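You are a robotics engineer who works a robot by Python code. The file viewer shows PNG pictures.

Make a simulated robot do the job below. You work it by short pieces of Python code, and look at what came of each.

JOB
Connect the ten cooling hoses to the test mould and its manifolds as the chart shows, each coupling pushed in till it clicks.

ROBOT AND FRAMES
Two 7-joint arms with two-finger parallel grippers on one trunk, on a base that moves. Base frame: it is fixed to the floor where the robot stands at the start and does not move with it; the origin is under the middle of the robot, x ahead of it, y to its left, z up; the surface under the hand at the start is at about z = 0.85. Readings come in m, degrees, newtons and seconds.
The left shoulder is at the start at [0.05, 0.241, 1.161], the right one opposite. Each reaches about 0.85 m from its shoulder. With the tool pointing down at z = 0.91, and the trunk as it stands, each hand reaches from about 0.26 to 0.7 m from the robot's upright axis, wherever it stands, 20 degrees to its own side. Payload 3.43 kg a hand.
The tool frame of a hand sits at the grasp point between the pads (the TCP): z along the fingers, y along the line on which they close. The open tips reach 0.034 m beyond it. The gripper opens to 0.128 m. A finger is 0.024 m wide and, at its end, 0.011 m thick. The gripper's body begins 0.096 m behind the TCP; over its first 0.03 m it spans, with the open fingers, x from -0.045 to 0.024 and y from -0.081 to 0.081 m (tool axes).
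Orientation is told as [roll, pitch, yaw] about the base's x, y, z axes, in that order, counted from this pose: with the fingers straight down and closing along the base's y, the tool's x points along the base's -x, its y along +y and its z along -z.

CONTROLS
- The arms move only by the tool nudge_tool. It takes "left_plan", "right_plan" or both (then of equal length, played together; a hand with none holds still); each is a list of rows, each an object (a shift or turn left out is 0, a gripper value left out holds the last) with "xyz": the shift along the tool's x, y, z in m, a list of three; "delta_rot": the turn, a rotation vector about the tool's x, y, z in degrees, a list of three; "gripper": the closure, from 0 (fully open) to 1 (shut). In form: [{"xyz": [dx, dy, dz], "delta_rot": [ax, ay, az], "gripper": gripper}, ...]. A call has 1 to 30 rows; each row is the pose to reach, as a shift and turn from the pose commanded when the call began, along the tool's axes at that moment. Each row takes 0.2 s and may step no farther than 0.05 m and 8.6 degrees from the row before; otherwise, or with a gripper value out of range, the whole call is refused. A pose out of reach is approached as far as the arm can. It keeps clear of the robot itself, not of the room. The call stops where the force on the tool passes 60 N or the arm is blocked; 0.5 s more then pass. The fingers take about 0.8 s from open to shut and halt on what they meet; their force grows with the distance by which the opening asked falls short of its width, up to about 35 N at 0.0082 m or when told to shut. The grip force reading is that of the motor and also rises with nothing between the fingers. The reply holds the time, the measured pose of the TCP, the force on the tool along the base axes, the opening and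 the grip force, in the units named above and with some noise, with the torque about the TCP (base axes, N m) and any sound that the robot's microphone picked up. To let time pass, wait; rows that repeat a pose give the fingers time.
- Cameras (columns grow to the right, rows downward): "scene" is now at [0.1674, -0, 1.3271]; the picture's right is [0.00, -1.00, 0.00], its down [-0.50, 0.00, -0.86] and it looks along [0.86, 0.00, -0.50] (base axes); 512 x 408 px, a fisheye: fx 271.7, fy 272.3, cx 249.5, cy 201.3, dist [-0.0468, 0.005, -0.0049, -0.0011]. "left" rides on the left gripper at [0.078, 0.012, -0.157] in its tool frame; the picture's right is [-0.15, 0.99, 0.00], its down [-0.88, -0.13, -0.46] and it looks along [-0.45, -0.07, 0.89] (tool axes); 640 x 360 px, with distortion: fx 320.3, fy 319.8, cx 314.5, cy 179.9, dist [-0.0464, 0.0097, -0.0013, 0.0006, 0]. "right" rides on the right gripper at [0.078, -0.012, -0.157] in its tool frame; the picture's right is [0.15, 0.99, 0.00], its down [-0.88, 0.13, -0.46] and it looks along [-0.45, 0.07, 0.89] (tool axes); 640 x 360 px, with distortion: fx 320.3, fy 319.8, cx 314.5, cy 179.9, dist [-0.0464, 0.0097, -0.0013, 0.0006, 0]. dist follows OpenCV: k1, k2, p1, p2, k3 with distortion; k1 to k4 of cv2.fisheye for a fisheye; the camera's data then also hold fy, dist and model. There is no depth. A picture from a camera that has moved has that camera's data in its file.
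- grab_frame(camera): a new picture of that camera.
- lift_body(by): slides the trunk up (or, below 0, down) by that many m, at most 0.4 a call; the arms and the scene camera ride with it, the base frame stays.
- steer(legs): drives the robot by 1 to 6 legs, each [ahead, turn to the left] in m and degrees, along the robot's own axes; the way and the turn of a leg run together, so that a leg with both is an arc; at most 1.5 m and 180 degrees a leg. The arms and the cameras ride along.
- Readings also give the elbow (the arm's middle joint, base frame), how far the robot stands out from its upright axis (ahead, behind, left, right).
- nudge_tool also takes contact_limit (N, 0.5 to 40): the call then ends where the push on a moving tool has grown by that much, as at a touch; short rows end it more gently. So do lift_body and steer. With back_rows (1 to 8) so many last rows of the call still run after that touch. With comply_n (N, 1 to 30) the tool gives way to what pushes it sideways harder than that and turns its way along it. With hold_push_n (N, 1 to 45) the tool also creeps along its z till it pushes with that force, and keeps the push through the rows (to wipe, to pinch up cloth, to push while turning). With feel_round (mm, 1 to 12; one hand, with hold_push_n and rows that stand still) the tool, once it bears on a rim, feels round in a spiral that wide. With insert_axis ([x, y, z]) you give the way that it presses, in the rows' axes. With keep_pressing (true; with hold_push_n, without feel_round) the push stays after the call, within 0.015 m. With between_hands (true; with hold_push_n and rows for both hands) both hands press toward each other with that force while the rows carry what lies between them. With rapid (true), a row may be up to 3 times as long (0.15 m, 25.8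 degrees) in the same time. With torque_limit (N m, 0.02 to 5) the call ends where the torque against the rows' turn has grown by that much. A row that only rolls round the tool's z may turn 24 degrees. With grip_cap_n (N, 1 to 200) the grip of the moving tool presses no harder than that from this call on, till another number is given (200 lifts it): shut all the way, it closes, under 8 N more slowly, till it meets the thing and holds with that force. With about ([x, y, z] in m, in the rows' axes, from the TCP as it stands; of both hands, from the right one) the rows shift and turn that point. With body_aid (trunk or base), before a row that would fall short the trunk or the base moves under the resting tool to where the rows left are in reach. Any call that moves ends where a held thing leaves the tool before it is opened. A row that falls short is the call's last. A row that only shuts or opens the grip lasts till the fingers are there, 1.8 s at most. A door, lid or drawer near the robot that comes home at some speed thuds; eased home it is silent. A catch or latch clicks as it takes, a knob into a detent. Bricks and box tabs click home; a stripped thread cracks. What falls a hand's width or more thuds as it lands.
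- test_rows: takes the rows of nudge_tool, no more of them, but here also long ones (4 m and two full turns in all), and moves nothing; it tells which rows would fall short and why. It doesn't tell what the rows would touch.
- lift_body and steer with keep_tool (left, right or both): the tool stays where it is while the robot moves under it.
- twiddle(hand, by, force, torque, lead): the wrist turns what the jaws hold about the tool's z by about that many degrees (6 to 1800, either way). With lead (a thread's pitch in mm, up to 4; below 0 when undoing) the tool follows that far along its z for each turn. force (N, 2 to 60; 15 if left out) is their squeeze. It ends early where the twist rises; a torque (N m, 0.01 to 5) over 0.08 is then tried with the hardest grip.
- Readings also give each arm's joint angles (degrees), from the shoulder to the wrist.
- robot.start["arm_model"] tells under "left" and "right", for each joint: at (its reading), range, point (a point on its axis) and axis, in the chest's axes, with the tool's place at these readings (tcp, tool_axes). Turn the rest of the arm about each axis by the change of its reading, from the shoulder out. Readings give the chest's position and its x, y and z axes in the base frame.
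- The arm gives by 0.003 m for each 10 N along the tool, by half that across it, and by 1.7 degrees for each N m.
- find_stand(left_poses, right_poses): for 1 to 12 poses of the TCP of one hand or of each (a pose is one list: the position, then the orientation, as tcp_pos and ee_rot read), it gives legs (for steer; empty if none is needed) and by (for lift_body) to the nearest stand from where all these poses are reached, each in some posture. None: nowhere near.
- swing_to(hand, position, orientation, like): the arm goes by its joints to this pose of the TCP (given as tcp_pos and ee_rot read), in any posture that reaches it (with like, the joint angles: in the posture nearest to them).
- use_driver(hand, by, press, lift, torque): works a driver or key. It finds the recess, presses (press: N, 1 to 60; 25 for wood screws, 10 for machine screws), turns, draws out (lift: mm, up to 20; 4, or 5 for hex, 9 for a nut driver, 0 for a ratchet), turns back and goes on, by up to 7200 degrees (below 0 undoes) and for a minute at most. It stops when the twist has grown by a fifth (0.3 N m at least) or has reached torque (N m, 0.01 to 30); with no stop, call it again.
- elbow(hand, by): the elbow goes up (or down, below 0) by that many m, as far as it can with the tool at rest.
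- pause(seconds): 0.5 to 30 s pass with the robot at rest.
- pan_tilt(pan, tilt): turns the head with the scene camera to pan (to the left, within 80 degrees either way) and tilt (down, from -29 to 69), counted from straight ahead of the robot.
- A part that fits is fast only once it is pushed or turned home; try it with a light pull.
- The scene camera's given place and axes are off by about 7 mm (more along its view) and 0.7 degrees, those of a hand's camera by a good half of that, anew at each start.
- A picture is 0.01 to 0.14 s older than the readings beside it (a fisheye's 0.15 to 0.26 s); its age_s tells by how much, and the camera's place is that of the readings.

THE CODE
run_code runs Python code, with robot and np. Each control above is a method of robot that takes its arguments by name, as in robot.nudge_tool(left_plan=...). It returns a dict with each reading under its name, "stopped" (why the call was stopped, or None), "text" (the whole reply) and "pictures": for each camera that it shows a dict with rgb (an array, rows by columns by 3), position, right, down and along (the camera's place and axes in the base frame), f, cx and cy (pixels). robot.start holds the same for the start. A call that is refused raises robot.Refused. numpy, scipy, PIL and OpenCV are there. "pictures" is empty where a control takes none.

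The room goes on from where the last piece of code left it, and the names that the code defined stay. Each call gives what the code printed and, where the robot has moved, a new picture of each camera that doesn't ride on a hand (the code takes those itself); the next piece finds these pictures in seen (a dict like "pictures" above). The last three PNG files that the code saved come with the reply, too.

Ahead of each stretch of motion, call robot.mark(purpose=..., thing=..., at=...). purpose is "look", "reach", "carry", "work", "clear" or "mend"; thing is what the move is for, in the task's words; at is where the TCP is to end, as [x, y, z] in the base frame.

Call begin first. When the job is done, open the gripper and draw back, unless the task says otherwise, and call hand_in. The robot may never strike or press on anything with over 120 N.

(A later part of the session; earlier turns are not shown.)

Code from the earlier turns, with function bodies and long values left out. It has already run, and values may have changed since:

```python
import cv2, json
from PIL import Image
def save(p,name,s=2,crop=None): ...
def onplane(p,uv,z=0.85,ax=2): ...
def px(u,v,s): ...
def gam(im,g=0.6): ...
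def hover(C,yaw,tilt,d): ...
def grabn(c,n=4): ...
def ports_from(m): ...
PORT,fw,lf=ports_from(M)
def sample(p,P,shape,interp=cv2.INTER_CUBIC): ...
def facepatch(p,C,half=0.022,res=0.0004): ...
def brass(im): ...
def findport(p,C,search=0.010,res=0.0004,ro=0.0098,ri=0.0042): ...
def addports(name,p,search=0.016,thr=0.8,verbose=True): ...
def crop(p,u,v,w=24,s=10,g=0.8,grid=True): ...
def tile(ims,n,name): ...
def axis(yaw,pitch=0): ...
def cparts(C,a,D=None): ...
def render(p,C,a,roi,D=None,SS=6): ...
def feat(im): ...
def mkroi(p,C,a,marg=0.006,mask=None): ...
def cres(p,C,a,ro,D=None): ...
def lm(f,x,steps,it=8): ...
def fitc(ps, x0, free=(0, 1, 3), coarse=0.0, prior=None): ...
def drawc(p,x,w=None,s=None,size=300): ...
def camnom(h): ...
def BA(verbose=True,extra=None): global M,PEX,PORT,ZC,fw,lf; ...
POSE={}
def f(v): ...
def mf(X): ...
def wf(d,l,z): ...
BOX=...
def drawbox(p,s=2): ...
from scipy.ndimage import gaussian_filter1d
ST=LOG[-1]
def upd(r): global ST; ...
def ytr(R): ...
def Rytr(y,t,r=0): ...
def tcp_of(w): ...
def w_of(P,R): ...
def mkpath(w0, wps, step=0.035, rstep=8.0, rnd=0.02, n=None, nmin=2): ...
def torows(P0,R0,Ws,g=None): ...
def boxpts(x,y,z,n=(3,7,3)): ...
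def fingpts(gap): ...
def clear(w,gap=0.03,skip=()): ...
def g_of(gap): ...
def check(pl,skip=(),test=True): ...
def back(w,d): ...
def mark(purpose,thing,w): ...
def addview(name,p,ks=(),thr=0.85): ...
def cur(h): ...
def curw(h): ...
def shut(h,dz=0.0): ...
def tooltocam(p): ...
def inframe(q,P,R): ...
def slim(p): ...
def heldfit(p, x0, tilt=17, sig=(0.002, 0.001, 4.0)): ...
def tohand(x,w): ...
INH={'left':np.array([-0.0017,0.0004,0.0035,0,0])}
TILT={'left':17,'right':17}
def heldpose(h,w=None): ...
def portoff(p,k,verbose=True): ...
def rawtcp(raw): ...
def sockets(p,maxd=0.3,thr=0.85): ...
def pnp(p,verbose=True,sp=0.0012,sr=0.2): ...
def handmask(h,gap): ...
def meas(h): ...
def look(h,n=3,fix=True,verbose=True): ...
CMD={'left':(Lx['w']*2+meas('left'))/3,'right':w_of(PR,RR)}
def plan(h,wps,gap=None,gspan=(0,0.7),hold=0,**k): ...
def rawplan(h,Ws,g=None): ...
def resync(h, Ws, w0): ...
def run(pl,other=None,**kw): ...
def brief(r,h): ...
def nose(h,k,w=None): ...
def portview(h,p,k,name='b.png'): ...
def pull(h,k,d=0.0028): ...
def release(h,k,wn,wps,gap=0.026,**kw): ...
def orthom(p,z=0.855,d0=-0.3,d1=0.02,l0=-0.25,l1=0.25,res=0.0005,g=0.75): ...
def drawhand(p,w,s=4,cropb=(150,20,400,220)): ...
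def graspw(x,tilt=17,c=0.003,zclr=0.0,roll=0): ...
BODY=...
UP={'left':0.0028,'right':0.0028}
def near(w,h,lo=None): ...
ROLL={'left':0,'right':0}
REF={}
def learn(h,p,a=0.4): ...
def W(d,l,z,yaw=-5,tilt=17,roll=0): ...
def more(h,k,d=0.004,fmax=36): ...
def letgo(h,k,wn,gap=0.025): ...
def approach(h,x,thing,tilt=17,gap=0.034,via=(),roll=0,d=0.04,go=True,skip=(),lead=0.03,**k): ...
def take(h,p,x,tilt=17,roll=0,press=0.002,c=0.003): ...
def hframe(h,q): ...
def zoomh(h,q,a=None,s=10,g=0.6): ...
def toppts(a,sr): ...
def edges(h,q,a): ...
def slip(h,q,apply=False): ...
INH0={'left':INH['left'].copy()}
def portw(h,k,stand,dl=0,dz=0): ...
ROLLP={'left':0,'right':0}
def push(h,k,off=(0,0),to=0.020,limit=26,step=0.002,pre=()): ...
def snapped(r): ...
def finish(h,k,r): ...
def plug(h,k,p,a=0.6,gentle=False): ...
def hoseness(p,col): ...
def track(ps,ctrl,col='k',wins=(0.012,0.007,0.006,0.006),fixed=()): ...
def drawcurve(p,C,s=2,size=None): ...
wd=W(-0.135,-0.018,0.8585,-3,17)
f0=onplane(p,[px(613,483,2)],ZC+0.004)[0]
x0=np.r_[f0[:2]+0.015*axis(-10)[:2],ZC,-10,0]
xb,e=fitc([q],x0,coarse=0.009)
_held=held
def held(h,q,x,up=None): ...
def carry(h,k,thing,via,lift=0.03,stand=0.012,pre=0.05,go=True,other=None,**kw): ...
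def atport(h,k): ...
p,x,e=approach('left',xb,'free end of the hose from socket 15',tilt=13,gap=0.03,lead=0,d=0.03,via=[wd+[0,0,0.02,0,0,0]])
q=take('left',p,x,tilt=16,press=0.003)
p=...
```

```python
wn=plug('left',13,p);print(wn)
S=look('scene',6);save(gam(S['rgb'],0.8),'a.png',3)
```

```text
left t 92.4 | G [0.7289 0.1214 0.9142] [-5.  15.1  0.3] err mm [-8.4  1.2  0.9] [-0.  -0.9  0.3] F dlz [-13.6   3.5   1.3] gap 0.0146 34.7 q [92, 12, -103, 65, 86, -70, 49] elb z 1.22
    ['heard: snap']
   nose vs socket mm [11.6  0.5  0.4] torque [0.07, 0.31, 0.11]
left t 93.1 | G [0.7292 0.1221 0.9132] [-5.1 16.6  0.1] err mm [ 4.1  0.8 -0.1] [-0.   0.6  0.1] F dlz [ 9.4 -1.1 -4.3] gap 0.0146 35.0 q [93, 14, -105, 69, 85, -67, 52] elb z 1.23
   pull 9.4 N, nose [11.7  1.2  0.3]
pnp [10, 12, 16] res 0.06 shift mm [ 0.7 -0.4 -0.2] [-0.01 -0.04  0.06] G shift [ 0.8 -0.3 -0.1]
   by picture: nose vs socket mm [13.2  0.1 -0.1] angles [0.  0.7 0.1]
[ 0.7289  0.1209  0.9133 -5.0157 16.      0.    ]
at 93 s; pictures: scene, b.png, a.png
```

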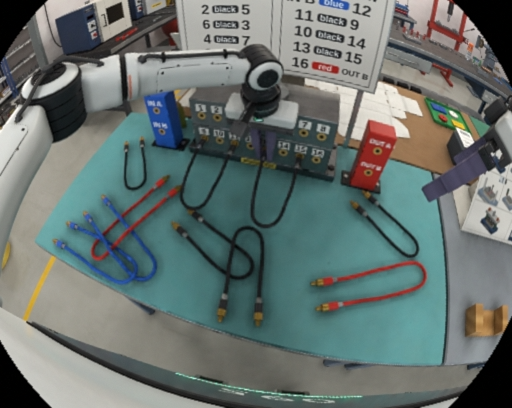

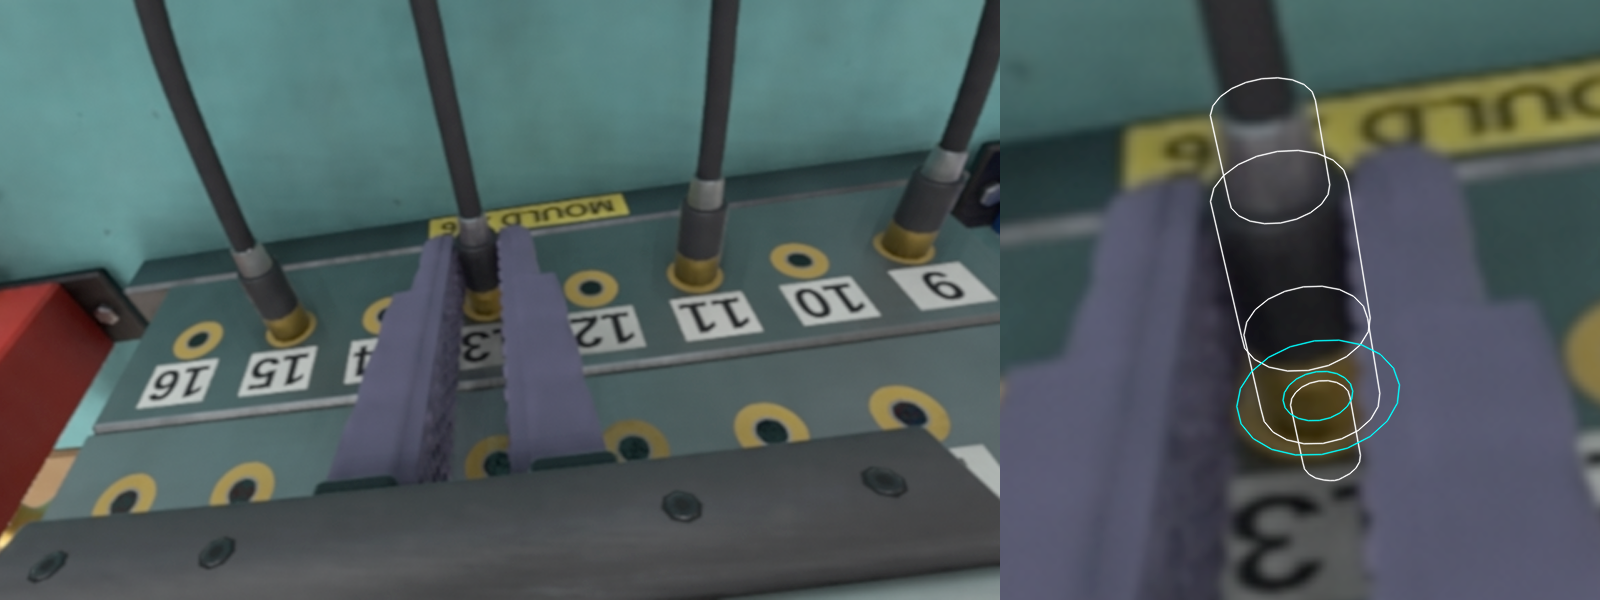

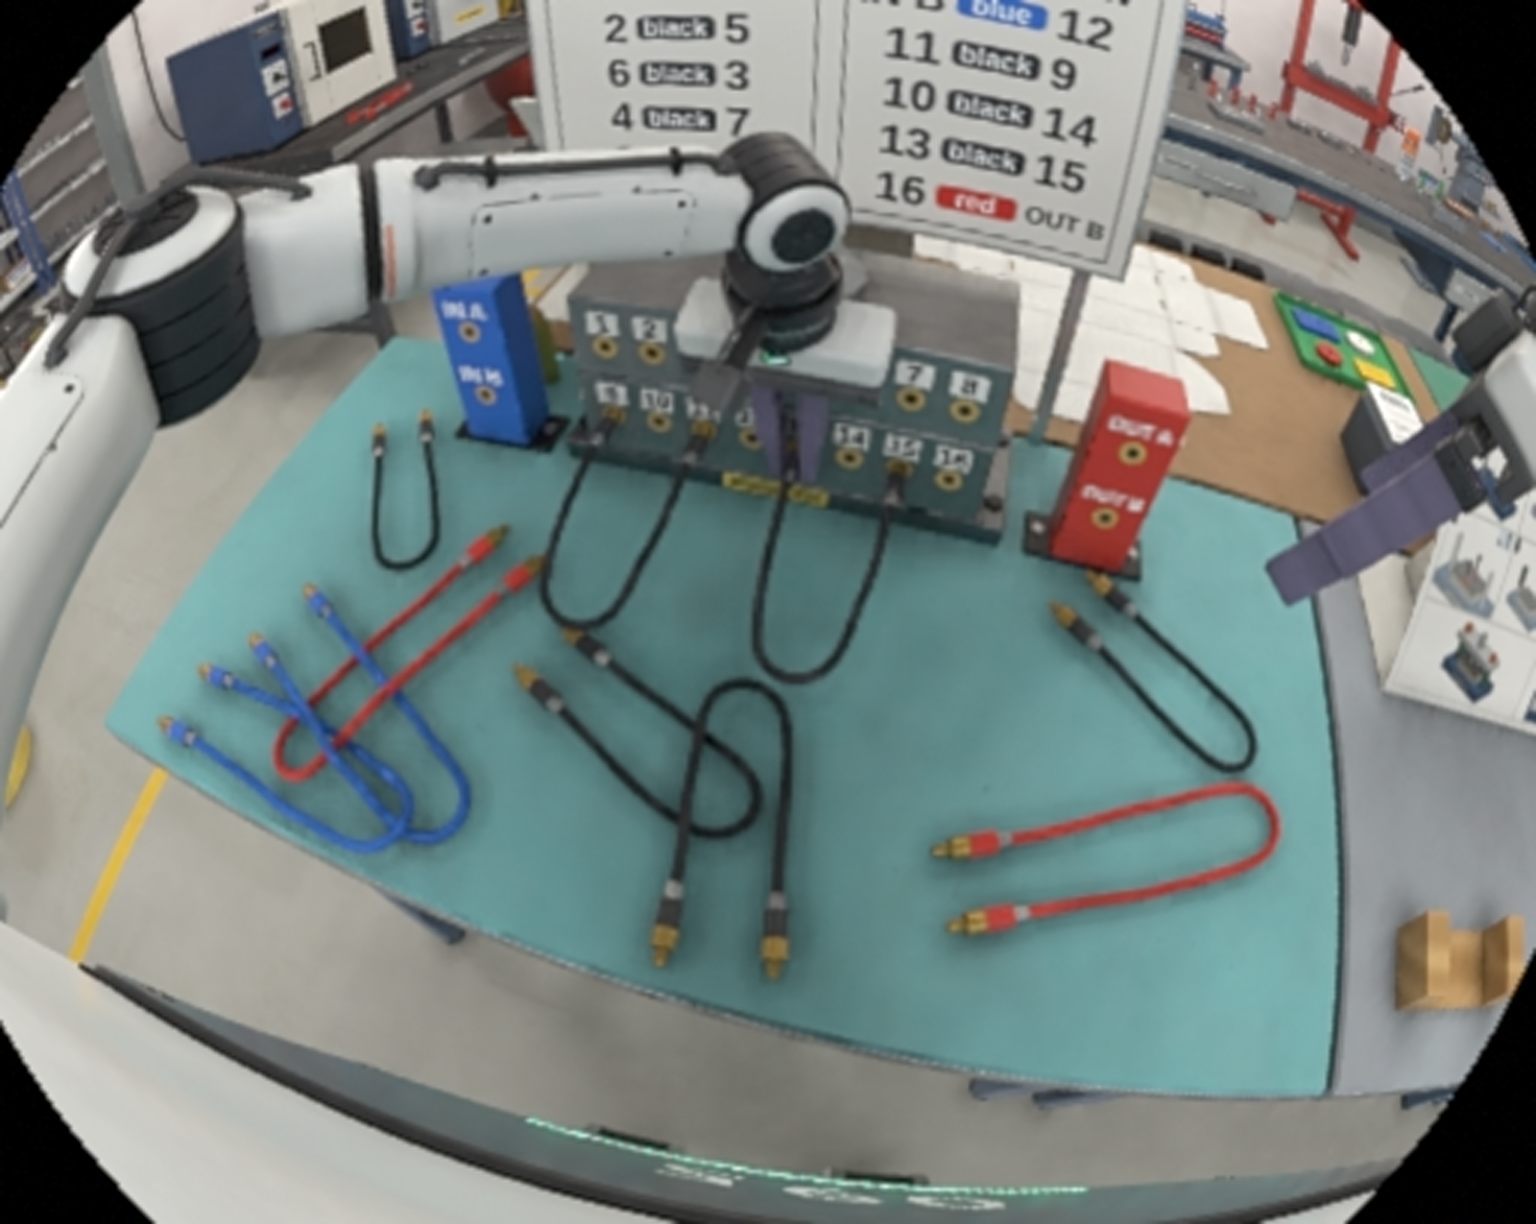

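```python
from scipy.spatial import cKDTree
Rr=look('right',5)
for k in('K5a','K5b','R1a','R1b'):
    x,e=fitc([Rr,S],np.r_[POSE[k][:2],ZC,POSE[k][3:]]);print(k,x,round(e,2),mf(x[:3]));POSE[k]=x
print(onplane(Rr,[px(491,183,2),px(581,283,2),px(443,215,2)],0.857),mf(onplane(Rr,[px(491,183,2),px(581,283,2),px(443,215,2)],0.857)))
BOX['outp']=(-0.002,0.052,-0.318,-0.222,0.85,0.857);BOX['inp']=(-0.002,0.052,0.222,0.318,0.85,0.857);BOX['plate']=(-0.002,0.152,-0.195,0.195,0.85,0.875)
for t in(17,20,25,30):
    for c_ in(0.001,0.003):
        w=graspw(POSE['K5b'],t,c_);P,R=tcp_of(w);Xb=mf(P+BODY@R.T);b=BOX['out'];qq=np.maximum(np.array(b[0::2])-Xb,Xb-np.array(b[1::2]))
        print(t,c_,clear(w,0.025),'body',(np.linalg.norm(np.maximum(qq,0),axis=1)+np.minimum(qq.max(1),0)).min().round(4))
def handpts(w,gap=0.03):
    P,R=tcp_of(w);return P+np.vstack([BODY,fingpts(gap)])@R.T
def mutual(wl,wr): return float(cKDTree(handpts(wl)).query(handpts(wr))[0].min())
def plan2(al,ar,hold=1):
    n=max(len(plan('left',**al)['Ws']),len(plan('right',**ar)['Ws']))
    return plan('left',n=n,hold=hold,**al),plan('right',n=n,hold=hold,**ar)
def check2(a,b,skip=()):
    c1=check(a,skip,False);c2=check(b,skip,False);m=[mutual(u,v) for u,v in zip(a['Ws'],b['Ws'])];print('hands apart min %.3f at row %d, end %.3f'%(min(m),np.argmin(m),m[-1]))
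    n=len(a['Ws']);idx=np.unique(np.linspace(0,n-1,min(30,n)).round().astype(int))
    t=robot.test_rows(left_plan=torows(a['P0'],a['R0'],a['Ws'][idx]),right_plan=torows(b['P0'],b['R0'],b['Ws'][idx]));print('  test:',t['text'][:600])
    return min(c1,c2)>0.002 and min(m)>0.012 and 'short' not in t['text']
```

```text
pnp ['OA'] res 0.020000000000000004 shift mm [ 0.4 -0.3  0.1] [-0.03 -0.07 -0.07] G shift [ 0.7 -0.5  0.2]
K5a [ 0.6548 -0.1236  0.8595 47.5004  0.    ] 0.08 [[-0.0715 -0.2704  0.8595]]
K5b [ 0.694  -0.1579  0.8595 47.2532  0.    ] 0.25 [[-0.0294 -0.3011  0.8595]]
R1a [  0.4683  -0.0496   0.8595 106.7896   0.    ] 0.05 [[-0.2637 -0.213   0.8595]]
R1b [  0.4189  -0.0648   0.8595 106.6504   0.    ] 0.05 [[-0.3115 -0.2325  0.8595]]
[[ 0.7201 -0.1855  0.857 ]
 [ 0.7312 -0.0788  0.857 ]
 [ 0.7694 -0.1894  0.857 ]] [[-0.001  -0.3263  0.857 ]
 [ 0.0008 -0.2191  0.857 ]
 [ 0.0485 -0.3259  0.857 ]]
17 0.001 (0.0007, 'outp') body 0.0117
17 0.003 (0.0007, 'outp') body 0.0098
20 0.001 (0.0019, 'outp') body 0.0186
20 0.003 (0.0019, 'outp') body 0.0167
25 0.001 (0.0039, 'outp') body 0.0305
25 0.003 (0.0034, 'out') body 0.0285
30 0.001 (0.0058, 'outp') body 0.0424
30 0.003 (0.004, 'out') body 0.0404
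at 93 s; pictures: none, as the robot has not moved
```

```python
learn('right',Rr,0.5)
letgo('left',13,wn)
wg=graspw(POSE['K5b'],22,0.002)
a,b=plan2(dict(wps=[back(wn,0.04),np.r_[0.61,0.17,0.975,10,17,0]],gap=0.034,gspan=(0.5,1.0)),dict(wps=[back(wg,0.035)],gap=0.024))
if check2(a,b,skip=(13,)):
    mark('reach','right coupling of the black hose for 10 and 14',wg);r=run(a,b)
    robot.pause(seconds=0.5)
    p=look('right',5);learn('right',p);x,e=fitc([p],POSE['K5b'],coarse=0.003);print(x,e,(x-POSE['K5b'])*1000)
    xa,e=fitc([p],POSE['K5a'],coarse=0.003);print(xa,e,(xa-POSE['K5a'])*1000)
    Image.fromarray(np.hstack([gam(cv2.resize(p['rgb'],(1067,600),interpolation=cv2.INTER_CUBIC)[:,33:1033],0.8),drawc(p,x,size=600)])).save('a.png')
```

```text
left t 94.1 | G [0.7277 0.1211 0.9143] [-5.1 16.2 -0.1] err mm [-1.2  0.1  1. ] [-0.1  0.2 -0.1] F dlz [ 0.2 -0.1  1.5] gap 0.0248 0.0 q [93, 14, -105, 68, 86, -68, 51] elb z 1.23
rows 10 min clearance (0.0085, 'mould') at row 0 end (0.0761, 'h11')
rows 10 min clearance (0.0171, 'out') at row 8 end (0.0171, 'out')
hands apart min 0.205 at row 4, end 0.232
  test: every row is in reach
left t 96.5 | G [0.6091 0.1705 0.9752] [10.1 17.   0.3] err mm [-0.9  0.5  0.2] [ 0.1 -0.   0.3] F dlz [ 0.9  0.6 -0.6] gap 0.0343 0.0 q [105, 30, -105, 105, 83, -78, 85] elb z 1.28
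right t 96.5 | G [ 0.6858 -0.165   0.8906] [47.6 22.  -0.1] err mm [-1.1  0.6  0.1] [ 0.3 -0.  -0.1] F dlz [-0.8 -0.3 -0.3] gap 0.0242 0.0 q [79, 50, -89, 89, 86, -61, -9] elb z 1.18
[ 0.6933 -0.1566  0.8595 48.4182  0.    ] 0.20410887536494823 [  -0.6881    1.3127    0.     1164.9837    0.    ]
[ 0.654  -0.1224  0.8595 49.3344  0.    ] 0.15243006374246199 [  -0.7976    1.1402    0.     1833.9951    0.    ]
at 97 s; pictures: scene, a.png
```

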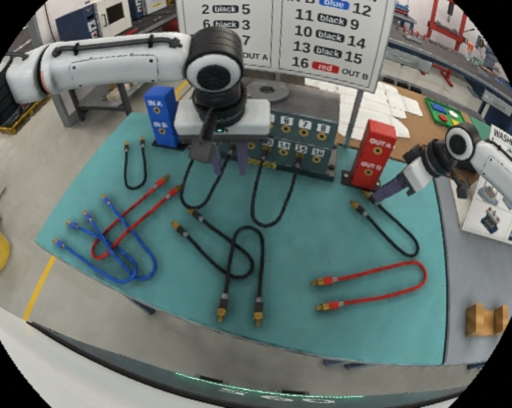

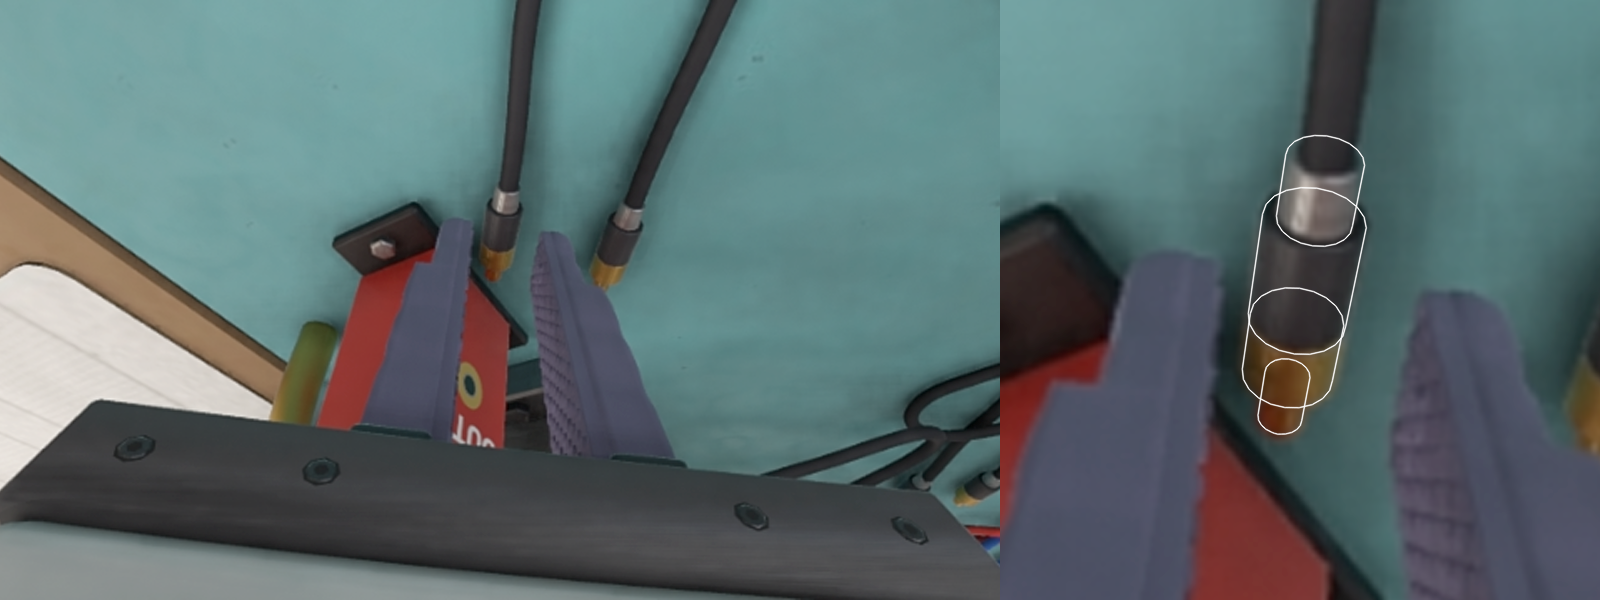

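```python
x[3]=47.8
q=take('right',p,x,tilt=22,press=0.003,c=0.002)
f=hframe('right',q);print(fitc([f],INH['right'],free=(0,1)))
if 0.012<ST['right_finger_gap']<0.017:
    w0=CMD['right'];we=np.r_[0.60,-0.135,0.905,-15,22,25]
    pl=plan('right',[w0+[-0.02,0,0.03,0,0,0],np.r_[0.63,-0.05,0.915,25,22,0],we],hold=1,step=0.03);c=check(pl);print(min(mutual(CMD['left'],w) for w in pl['Ws']))
    if c>0.002 and 'every' in pl['test']['text']:
        mark('carry','black hose for 10 and 14',we);r=run(pl)
        S=look('scene',5);Rr=look('right');Ll=look('left');slip('right',Rr);save(gam(S['rgb'],0.8),'a.png',5,(190,110,450,330));save(gam(Rr['rgb'],0.8),'c.png',2)
```

```text
right t 98.4 | G [ 0.6948 -0.156   0.8578] [47.6 21.8 -0.2] err mm [-0.2 -1.4  2.9] [-0.2 -0.2 -0.2] F dlz [-2.8 -3.7  6.7] gap 0.0243 0.1 q [76, 47, -89, 84, 85, -58, -9] elb z 1.16
right t 99.2 | G [ 0.6944 -0.1563  0.8577] [47.6 21.9  0. ] err mm [-0.7 -1.7  2.7] [-0.2 -0.1  0. ] F dlz [-2.5 -1.7  5.3] gap 0.0147 34.9 q [76, 47, -89, 84, 85, -58, -10] elb z 1.16
   in hand [-0.0025  0.      0.0017  0.      0.    ] 0.17 | up by picture pose 0.0012
(array([-0.0024, -0.0002,  0.0017,  0.    ,  0.    ]), 0.16820127479813357)
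rows 15 min clearance (0.0102, 'outp') at row 0 end (0.1102, 'out')
  test: every row is in reach
0.1033909511677305
right t 102.6 | G [ 0.5993 -0.1346  0.9047] [-15.1  22.2  25. ] err mm [-0.7  0.4 -0.3] [-0.1  0.2 -0. ] F dlz [ 0.4 -0.1  0.6] gap 0.0147 35.6 q [68, 64, -83, 123, 56, -56, 87] elb z 1.16
pnp [14, 6, 7, 16, 8] res 0.16000000000000003 shift mm [0.4 0.2 0.9] [ 0.   -0.02 -0.08] G shift [0.5 0.  0.9]
pnp [12, 7, 16, 8] res 0.08000000000000002 shift mm [ 0.5 -0.1  1. ] [ 0.01 -0.12 -0.02] G shift [ 0.8 -0.1  1.2]
   edges [132.5 147.3 173.5] model [132.6 148.3 172.5] shift [ 0.1  0.  -2.1] -> along,up mm [-0.  -1.5] pitch -3.8
at 103 s; pictures: scene, b.png, a.png, c.png
```

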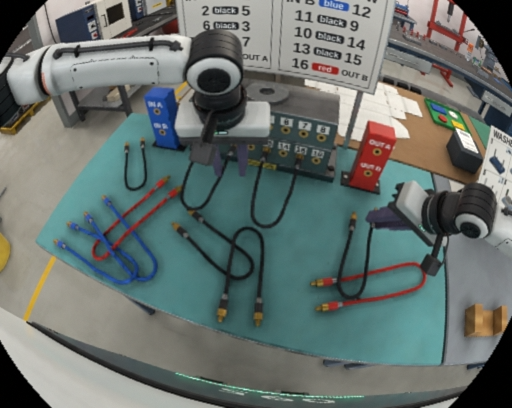

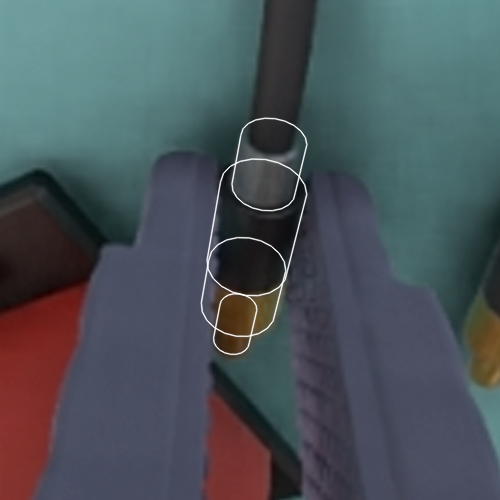

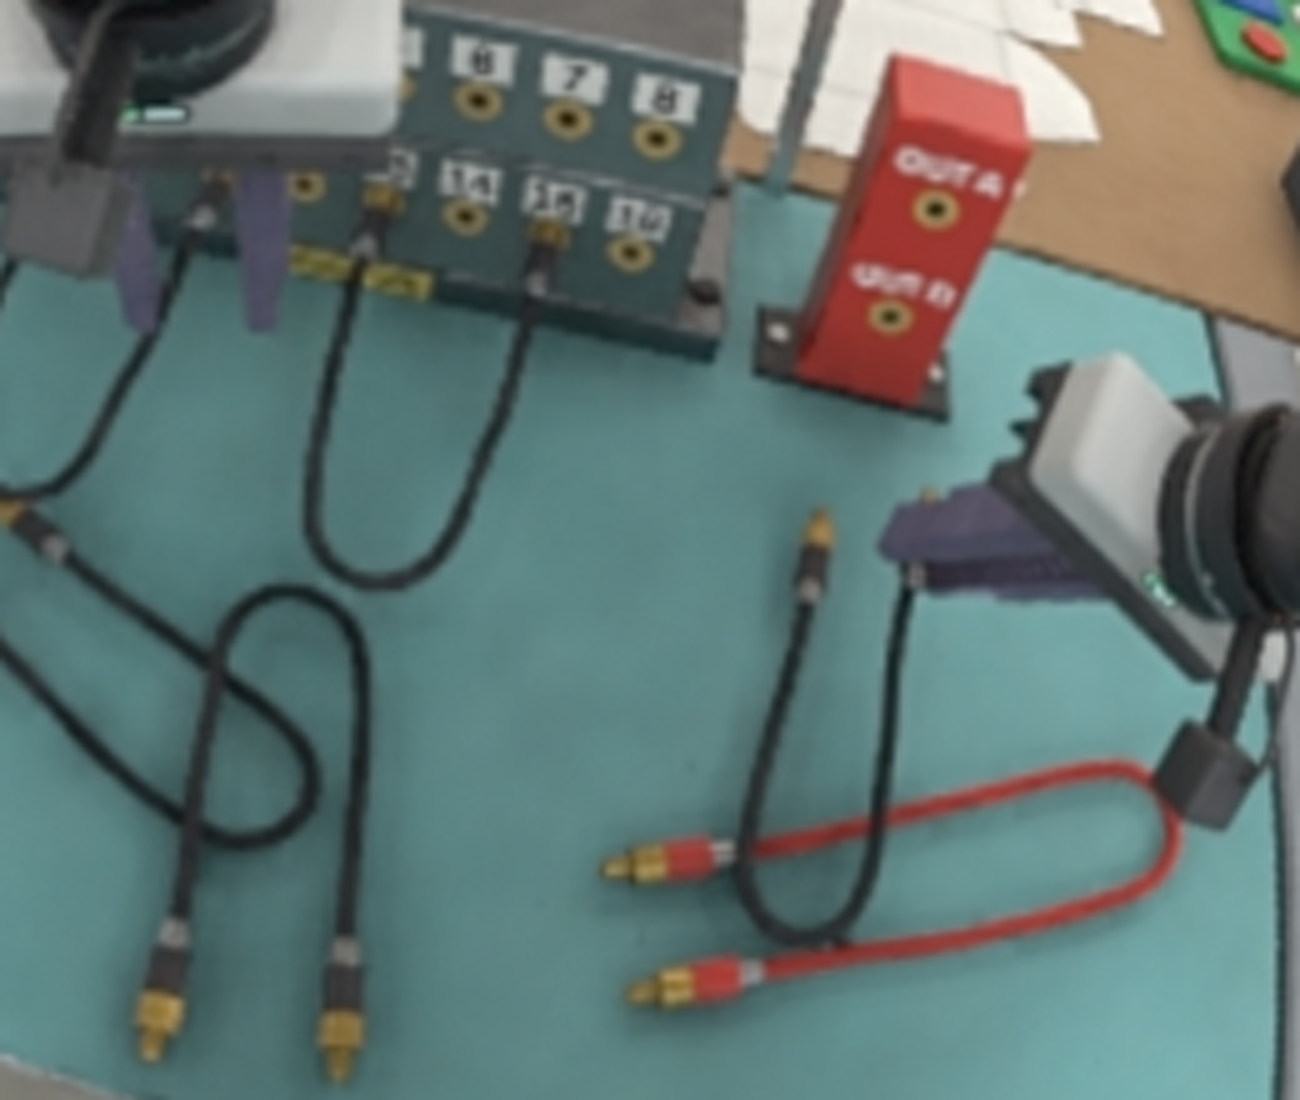

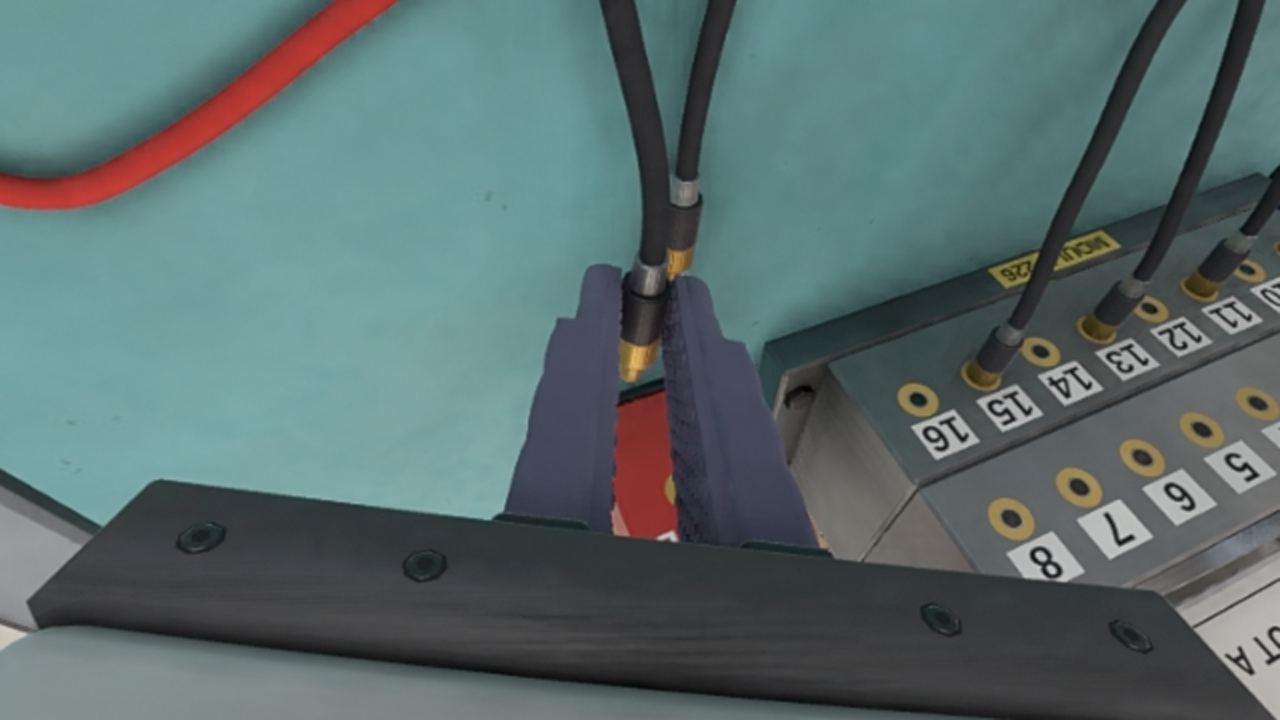

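```python
f0=onplane(Rr,[px(686,192,2)],ZC+0.004)[0];xb,e=fitc([Rr,S],np.r_[f0[:2]+0.015*axis(-20)[:2],ZC,-20,0],coarse=0.006);xb2,e2=fitc([Rr,S],xb,free=(0,1,2,3,4));print(xb,e,xb2,e2)
def fingpts(gap):
    return np.vstack([boxpts((-0.012,0.012),(s*gap/2,s*(gap/2+t)),z,(4,2,9)) for s in(-1,1) for t,z in((0.010,(-0.012,0.034)),(0.016,(-0.096,-0.012)))])
def mutual(wl,wr,gl=0.026,gr=0.026): return float(cKDTree(handpts(wl,gl)).query(handpts(wr,gr))[0].min())
for z in(0.885,0.905):
  for rl in(45,55,65):
    wr=np.r_[0.60,-0.135,z,-15,22,rl];out=[]
    for ll in(0,-6,-10):
        wl=graspw(xb,17,roll=ll);out.append(round(mutual(wl,wr,0.026,0.015),3))
    wl=graspw(xb,17,roll=-6)
    t=robot.test_rows(left_plan=torows(*tcp_of(CMD['left']),[back(wl,0.1),back(wl,0.05),wl]),right_plan=torows(*tcp_of(CMD['right']),[wr,wr,wr]))
    print(z,rl,out,'low',handpts(wr,0.015)[:,2].min().round(3),t['text'][:300])
```

```text
[ 0.6135 -0.1023  0.8595 -8.6291  0.    ] 0.4205520152648627 [ 0.6142 -0.1021  0.8588 -8.4602 -0.749 ] 0.41092151340321037
0.885 45 [0.001, 0.002, 0.002] low 0.867 every row is in reach
0.885 55 [0.001, 0.001, 0.003] low 0.866 every row is in reach
0.885 65 [0.002, 0.002, 0.003] low 0.866 every row is in reach
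0.905 45 [0.003, 0.002, 0.002] low 0.887 every row is in reach
0.905 55 [0.002, 0.003, 0.002] low 0.886 every row is in reach
0.905 65 [0.003, 0.002, 0.005] low 0.886 every row is in reach
at 103 s; pictures: scene
```

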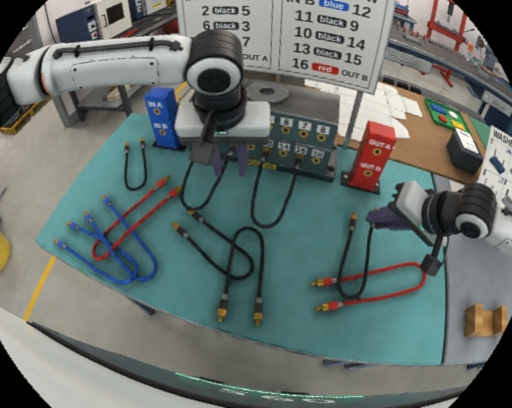

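```python
wr=np.r_[0.60,-0.152,0.874,-8,22,50];wl=np.r_[0.60,-0.075,0.935,-5,17,-6]
a,b=plan2(dict(wps=[np.r_[0.60,0.0,0.965,0,17,-3],wl],gap=0.024),dict(wps=[wr]));print(handpts(wr,0.015)[:,2].min())
if check2(a,b):
    mark('reach','free end of the black hose for 10 and 14',graspw(xb));r=run(a,b)
    robot.pause(seconds=0.5)
    S=look('scene',5);Rr=look('right');Ll=look('left');learn('left',Ll);learn('right',Rr)
    save(gam(Ll['rgb'],0.8),'a.png',2);save(gam(Rr['rgb'],0.8),'c.png',2)
```

```text
0.8559167656435115
rows 11 min clearance (0.0617, 'h15') at row 5 end (0.1058, 'h15')
rows 11 min clearance (0.11, 'outp') at row 9 end (0.11, 'outp')
hands apart min 0.055 at row 9, end 0.055
  test: every row is in reach
left t 105.4 | G [ 0.6    -0.074   0.9368] [-4.9 16.9 -5.8] err mm [-0.   1.   1.8] [ 0.1 -0.1  0.2] F dlz [-0.  -0.7 -0.2] gap 0.024 0.1 q [95, -5, -101, 78, 81, -71, 81] elb z 1.24
right t 105.4 | G [ 0.6004 -0.1526  0.873 ] [-8.4 21.8 50. ] err mm [ 0.4 -0.6 -1. ] [-0.4 -0.2 -0. ] F dlz [-0.7 -0.3  0.1] gap 0.0147 34.1 q [55, 74, -86, 109, 111, -17, 24] elb z 1.16
pnp [7, 16, 8] res 0.22000000000000003 shift mm [0.5 0.1 0.6] [-0.02 -0.09 -0.  ] G shift [0.6 0.  0.8]
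pnp [12, 14, 16] res 0.04000000000000001 shift mm [ 0.2 -0.5 -0.7] [-0.05  0.07 -0.12] G shift [-0.  -0.9 -0.8]
at 106 s; pictures: scene, a.png, c.png
```

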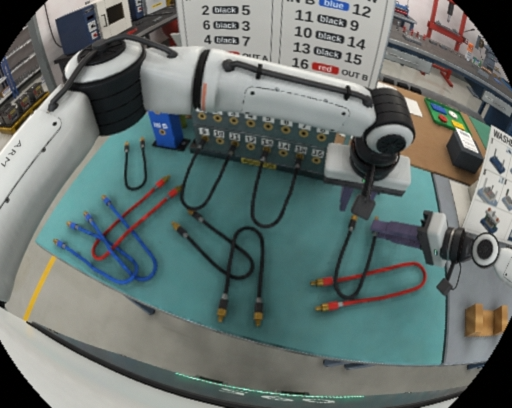

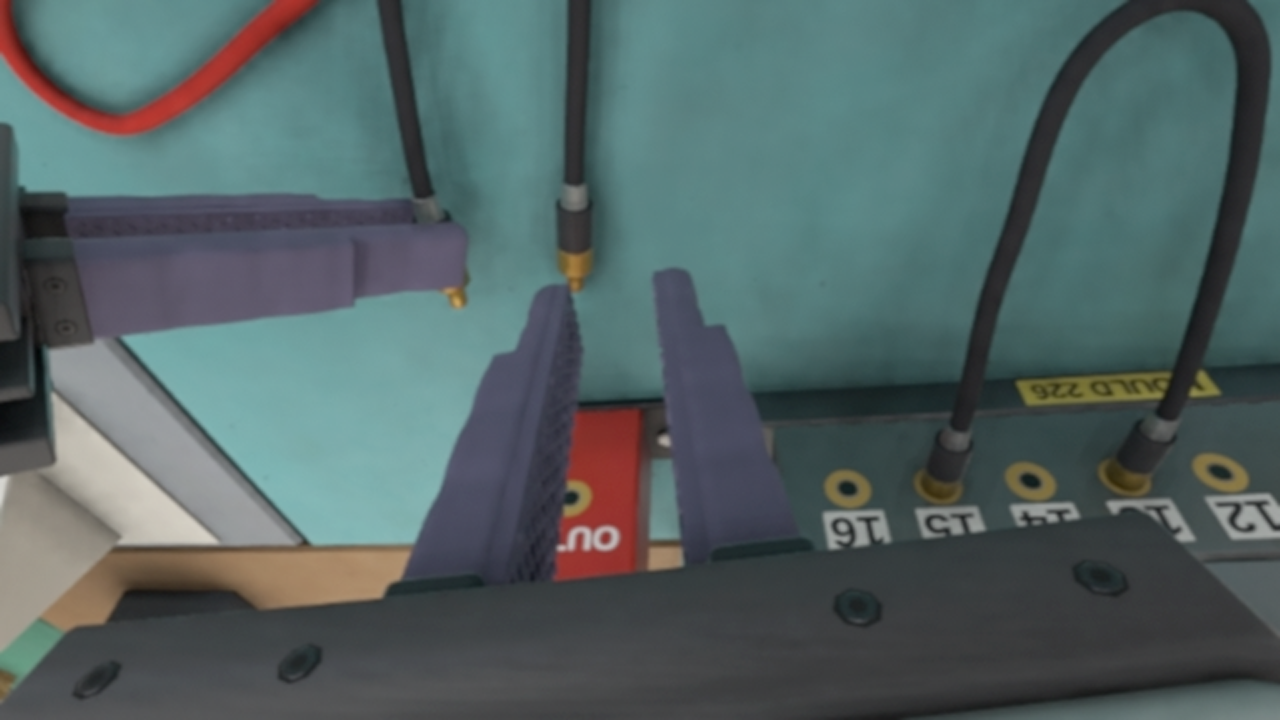

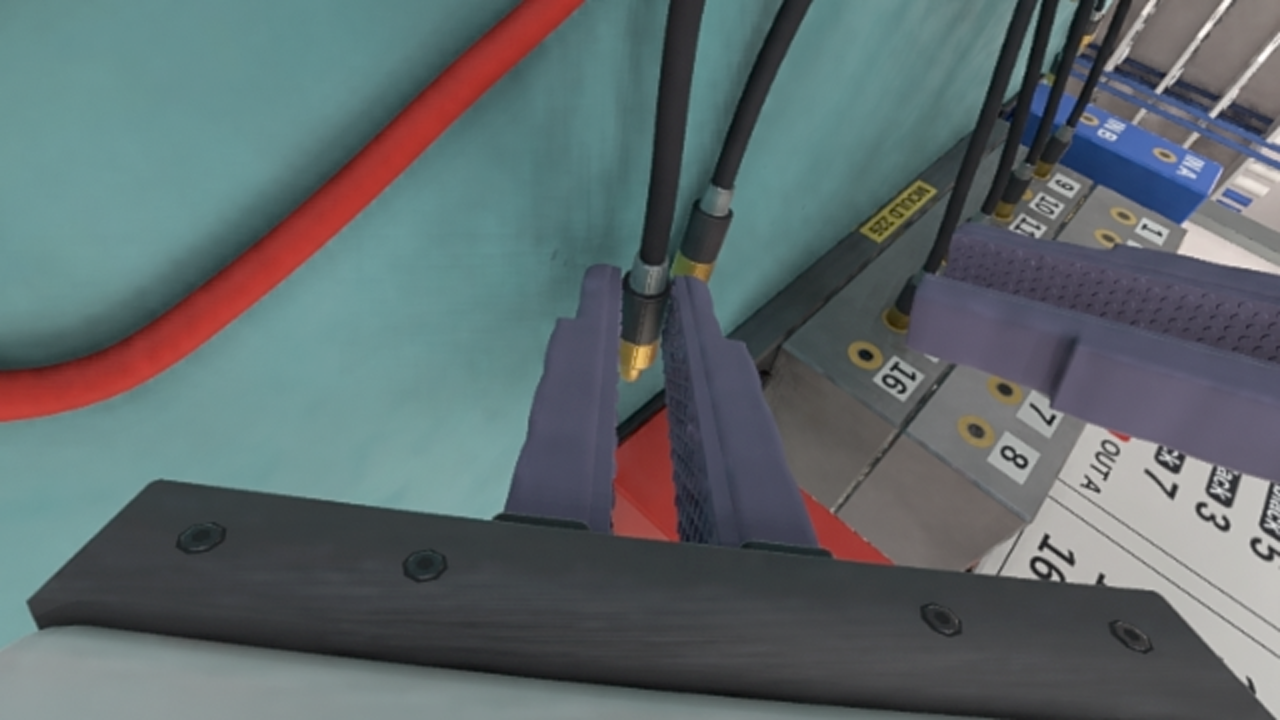

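```python
f0=onplane(Ll,[px(575,197,2)],ZC+0.004)[0];xb,e=fitc([Ll],np.r_[f0[:2]+0.015*axis(-15)[:2],ZC,-15,0],coarse=0.003);xb2,e2=fitc([Rr,Ll],xb,free=(0,1,2,3,4));print(xb,e,xb2,e2)
m=[mutual(back(graspw(xb,16,roll=-2),d),CMD['right'],0.024,0.015) for d in(0,0.02,0.04)];print(m)
def take(h,p,x,tilt=17,roll=0,press=0.0028,c=0.003,lead=0.02):
    wg=graspw(x,tilt,c=c,roll=roll);wg[3]+=360*np.round((CMD[h][3]-wg[3])/360);wg[2]-=press
    far=np.linalg.norm(CMD[h][:3]-wg[:3])>0.05
    Ws=list(mkpath(CMD[h],([back(wg,0.03)] if far else [])+[back(wg,0.005)],step=0.02,rnd=0.008))+[back(wg,0.0025),wg,wg]
    r=run(rawplan(h,Ws));Fz=r[h+'_ft_force'][2]
    r=run(rawplan(h,[wg],[1.0]));TILT[h]=tilt;ROLL[h]=roll;Fz=(Fz+r[h+'_ft_force'][2])/2
    q=look(h,verbose=False)
    touch=UP[h]+0.0115*(np.sin(np.radians(17))-np.sin(np.radians(tilt)))-0.011*abs(np.sin(np.radians(roll)));pic=x[2]-0.0007-(q['w'][2]*0.6+meas(h)[2]*0.4)
    up=(0.75*touch+0.25*pic) if Fz>1.2 else min(pic,touch)
    return held(h,q,x,up)
if min(m)>0.008 and e<0.3:
    mark('reach','free end of the black hose for 10 and 14',graspw(xb));q=take('left',Ll,xb,tilt=16,roll=-2);save(gam(q['rgb'],0.8),'a.png',2)
```

```text
[  0.6115  -0.1005   0.8595 -16.2809   0.    ] 0.0916335996042256 [  0.612   -0.1008   0.8584 -16.1755   1.896 ] 0.18823146378683403
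[0.016352185343008415, 0.016472554753012993, 0.019472609848344223]
left t 108.0 | G [ 0.6136 -0.1027  0.8567] [-15.8  15.7  -1.8] err mm [-1.4 -1.1  2.2] [ 0.5 -0.3  0.2] F dlz [-2.   1.4  6.9] gap 0.0244 0.7 q [85, -14, -106, 61, 79, -66, 63] elb z 1.19
left t 108.8 | G [ 0.6143 -0.1003  0.8571] [-16.4  15.8  -2. ] err mm [-0.7  1.3  2.6] [-0.1 -0.2  0. ] F dlz [-1.1  1.5  6.8] gap 0.0149 35.2 q [85, -14, -106, 61, 79, -65, 63] elb z 1.19
   in hand [-0.0018  0.0003  0.0023  0.      0.    ] 0.12 | up by picture pose 0.0013
at 109 s; pictures: scene, b.png, a.png
```

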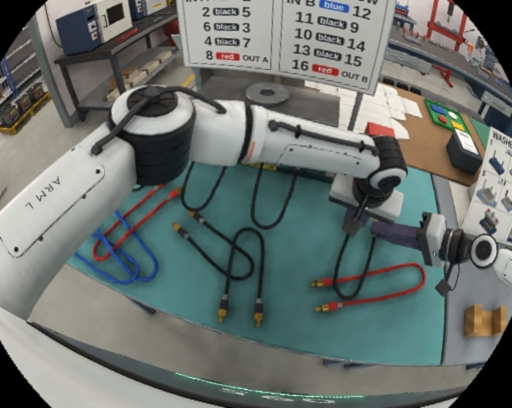

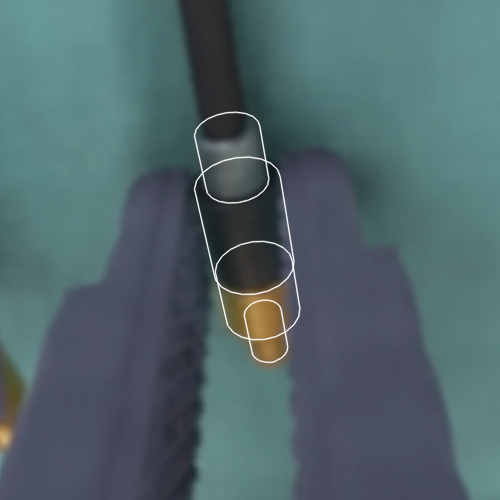

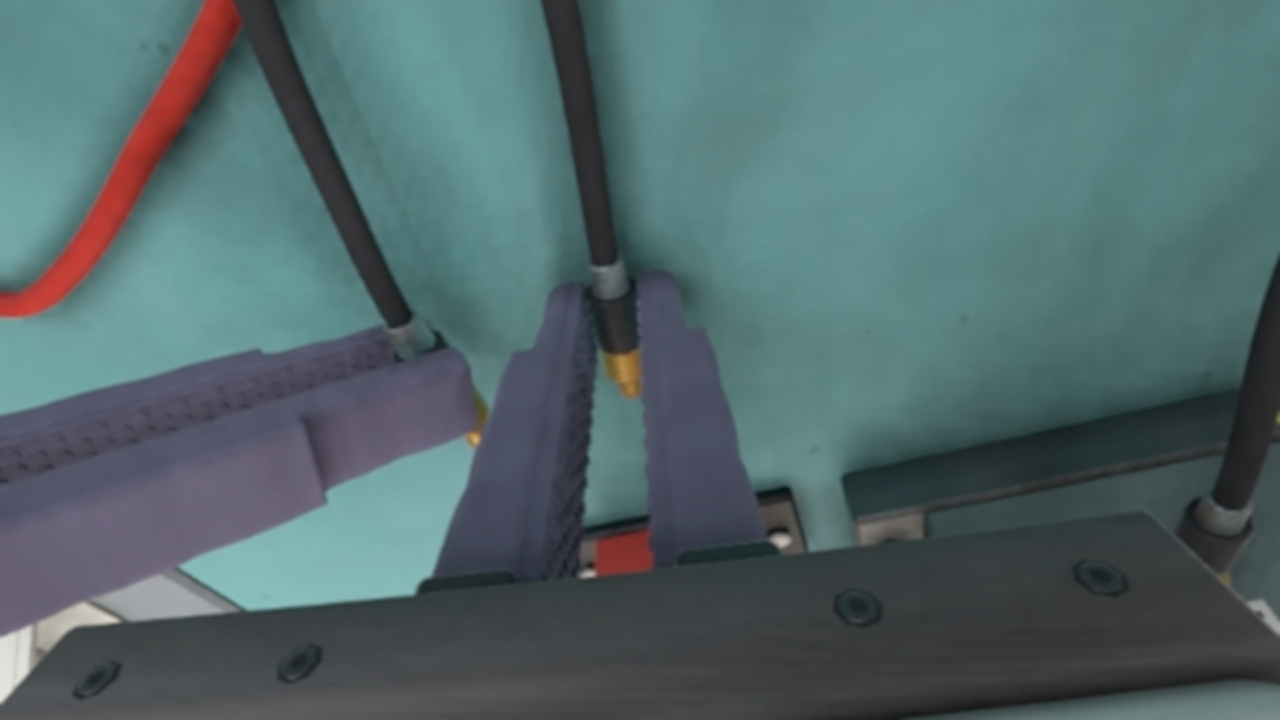

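```python
def both(wl,wr,step=0.035,rstep=8.0,rnd=0.02,hold=1,gl=None,gr=None,gspan=(0,0.7)):
    W_=np.c_[np.array([CMD['left']]+list(wl)),np.array([CMD['right']]+list(wr))];seg=np.full(len(W_)-1,1e-6)
    for o in(0,6):
        Pt=np.array([tcp_of(w[o:o+6])[0] for w in W_])
        seg=np.maximum(seg,np.maximum(np.linalg.norm(np.diff(Pt,axis=0),axis=1)/step,np.linalg.norm(np.diff(W_[:,o+3:o+6],axis=0),axis=1)/rstep))
    s=np.r_[0,np.cumsum(seg)];N=400;g=np.linspace(0,s[-1],N);D=np.stack([np.interp(g,s,W_[:,i]) for i in range(12)],1)
    if len(W_)>2:
        sig=min(rnd/step/s[-1]*N,N/5);D=gaussian_filter1d(np.r_[2*D[0]-D[:0:-1],D,2*D[-1]-D[-2::-1]],sig,axis=0)[N-1:2*N-1]
    n=max(2,int(np.ceil(s[-1]+min(2.0,s[-1]))));ta=min(2.0,n/2);t=np.linspace(0,n,n*20+1);v=np.minimum(1,np.minimum(t,n-t)/ta);u=np.cumsum(v);u=(u-u[0])/(u[-1]-u[0])
    uu=u[20::20]*(N-1);Ws=np.stack([np.interp(uu,np.arange(N),D[:,i]) for i in range(12)],1);Ws=np.r_[Ws,[Ws[-1]]*hold] if hold else Ws
    out=[]
    for h,o,gp in(('left',0,gl),('right',6,gr)):
        q=rawplan(h,Ws[:,o:o+6])
        if gp is not None:
            fr=np.clip((np.arange(1,len(Ws)+1)/n-gspan[0])/(gspan[1]-gspan[0]),0,1);g0=ST[h+'_finger_gap'];q['gaps']=g0+(gp-g0)*fr;q['g']=[g_of(x) if f_>0 else None for x,f_ in zip(q['gaps'],fr)]
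        out.append(q)
    return out
def check2(a,b,skip=(),mm=0.01):
    c1=check(a,skip,False);c2=check(b,skip,False);m=[mutual(u,v,g1,g2) for u,v,g1,g2 in zip(a['Ws'],b['Ws'],a['gaps'],b['gaps'])];print('hands apart min %.3f at row %d, end %.3f'%(min(m),np.argmin(m),m[-1]),'grip points up to %.3f apart'%np.linalg.norm(a['Ws'][:,:3]-b['Ws'][:,:3],axis=1).max())
    n=len(a['Ws']);idx=np.unique(np.linspace(0,n-1,min(30,n)).round().astype(int))
    t=robot.test_rows(left_plan=torows(a['P0'],a['R0'],a['Ws'][idx]),right_plan=torows(b['P0'],b['R0'],b['Ws'][idx]));print('  test:',t['text'][:600])
    return min(c1,c2)>0.002 and min(m)>mm and 'every row is in reach' in t['text']
ROLLP.update(left=-4,right=4)
tl,tr=TILT['left'],TILT['right']
wl=[W(-0.115,-0.225,0.895,-10,tl,-3),W(-0.11,-0.05,0.985,-5,tl,-4),portw('left',10,0.05,dz=0.05),portw('left',10,0.038),portw('left',10,0.012)]
wr=[W(-0.12,-0.30,0.895,-8,tr,46),W(-0.115,-0.21,0.985,-5,tr,10),portw('right',14,0.05,dz=0.05),portw('right',14,0.038),portw('right',14,0.012)]
a,b=both(wl,wr,rnd=0.015)
if check2(a,b):
    mark('carry','black hose to sockets 10 and 14',wl[-1]);r=run(a,b)
    pl_=atport('left',10);import shutil;shutil.copy('b.png','a.png');pr_=atport('right',14);Image.open('a.png').save('a.png')
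    tile([zoomh('left',REF['left']),zoomh('left',pl_),zoomh('right',REF['right']),zoomh('right',pr_)],4,'c.png')
```

```text
rows 17 min clearance (0.0145, 'p11') at row 15 end (0.0145, 'p11')
rows 17 min clearance (0.0146, 'p15') at row 15 end (0.0146, 'p15')
hands apart min 0.025 at row 0, end 0.040 grip points up to 0.160 apart
  test: every row is in reach
left t 112.5 | G [0.7135 0.2416 0.9123] [-4.7 16.2 -3.9] err mm [-0.8 -1.  -1.6] [0.3 0.2 0.1] F dlz [ 0.3 -0.5 -0.6] gap 0.0148 35.3 q [92, 35, -102, 81, 85, -64, 42] elb z 1.22
right t 112.5 | G [0.7017 0.0839 0.9139] [-5.1 22.2  4. ] err mm [ 0.8  0.3 -0.6] [-0.   0.2 -0. ] F dlz [-0.4  0.9 -0.6] gap 0.0147 35.1 q [85, 5, -94, 72, 66, -75, 78] elb z 1.19
pnp [12, 14, 'IB'] res 0.12 shift mm [0.6 1.2 0.2] [ 0.12 -0.06 -0.02] G shift [0.8 1.5 0.2]
   edges [132.4 149.  175.5] model [133.5 150.6 177.3] shift [ 0.1 -0.4  0.2] -> along,up mm [0.  0.1] pitch 0.3
   by picture: nose vs socket mm [-11.8  -0.6  -1.4] angles [ 0.3  0.3 -3.8]
pnp [10, 12, 16] res 0.06 shift mm [ 0.9 -0.1 -0.2] [-0.04 -0.04  0.01] G shift [ 1.  -0.2 -0.1]
   edges [132.5 147.3 173.5] model [132.6 148.3 172.5] shift [-0.4 -0.8 -0.9] -> along,up mm [-0.  -0.7] pitch -0.8
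   by picture: nose vs socket mm [-10.1   0.3  -0.6] angles [-0.1  0.3  4. ]
at 113 s; pictures: scene, b.png, a.png, c.png
```

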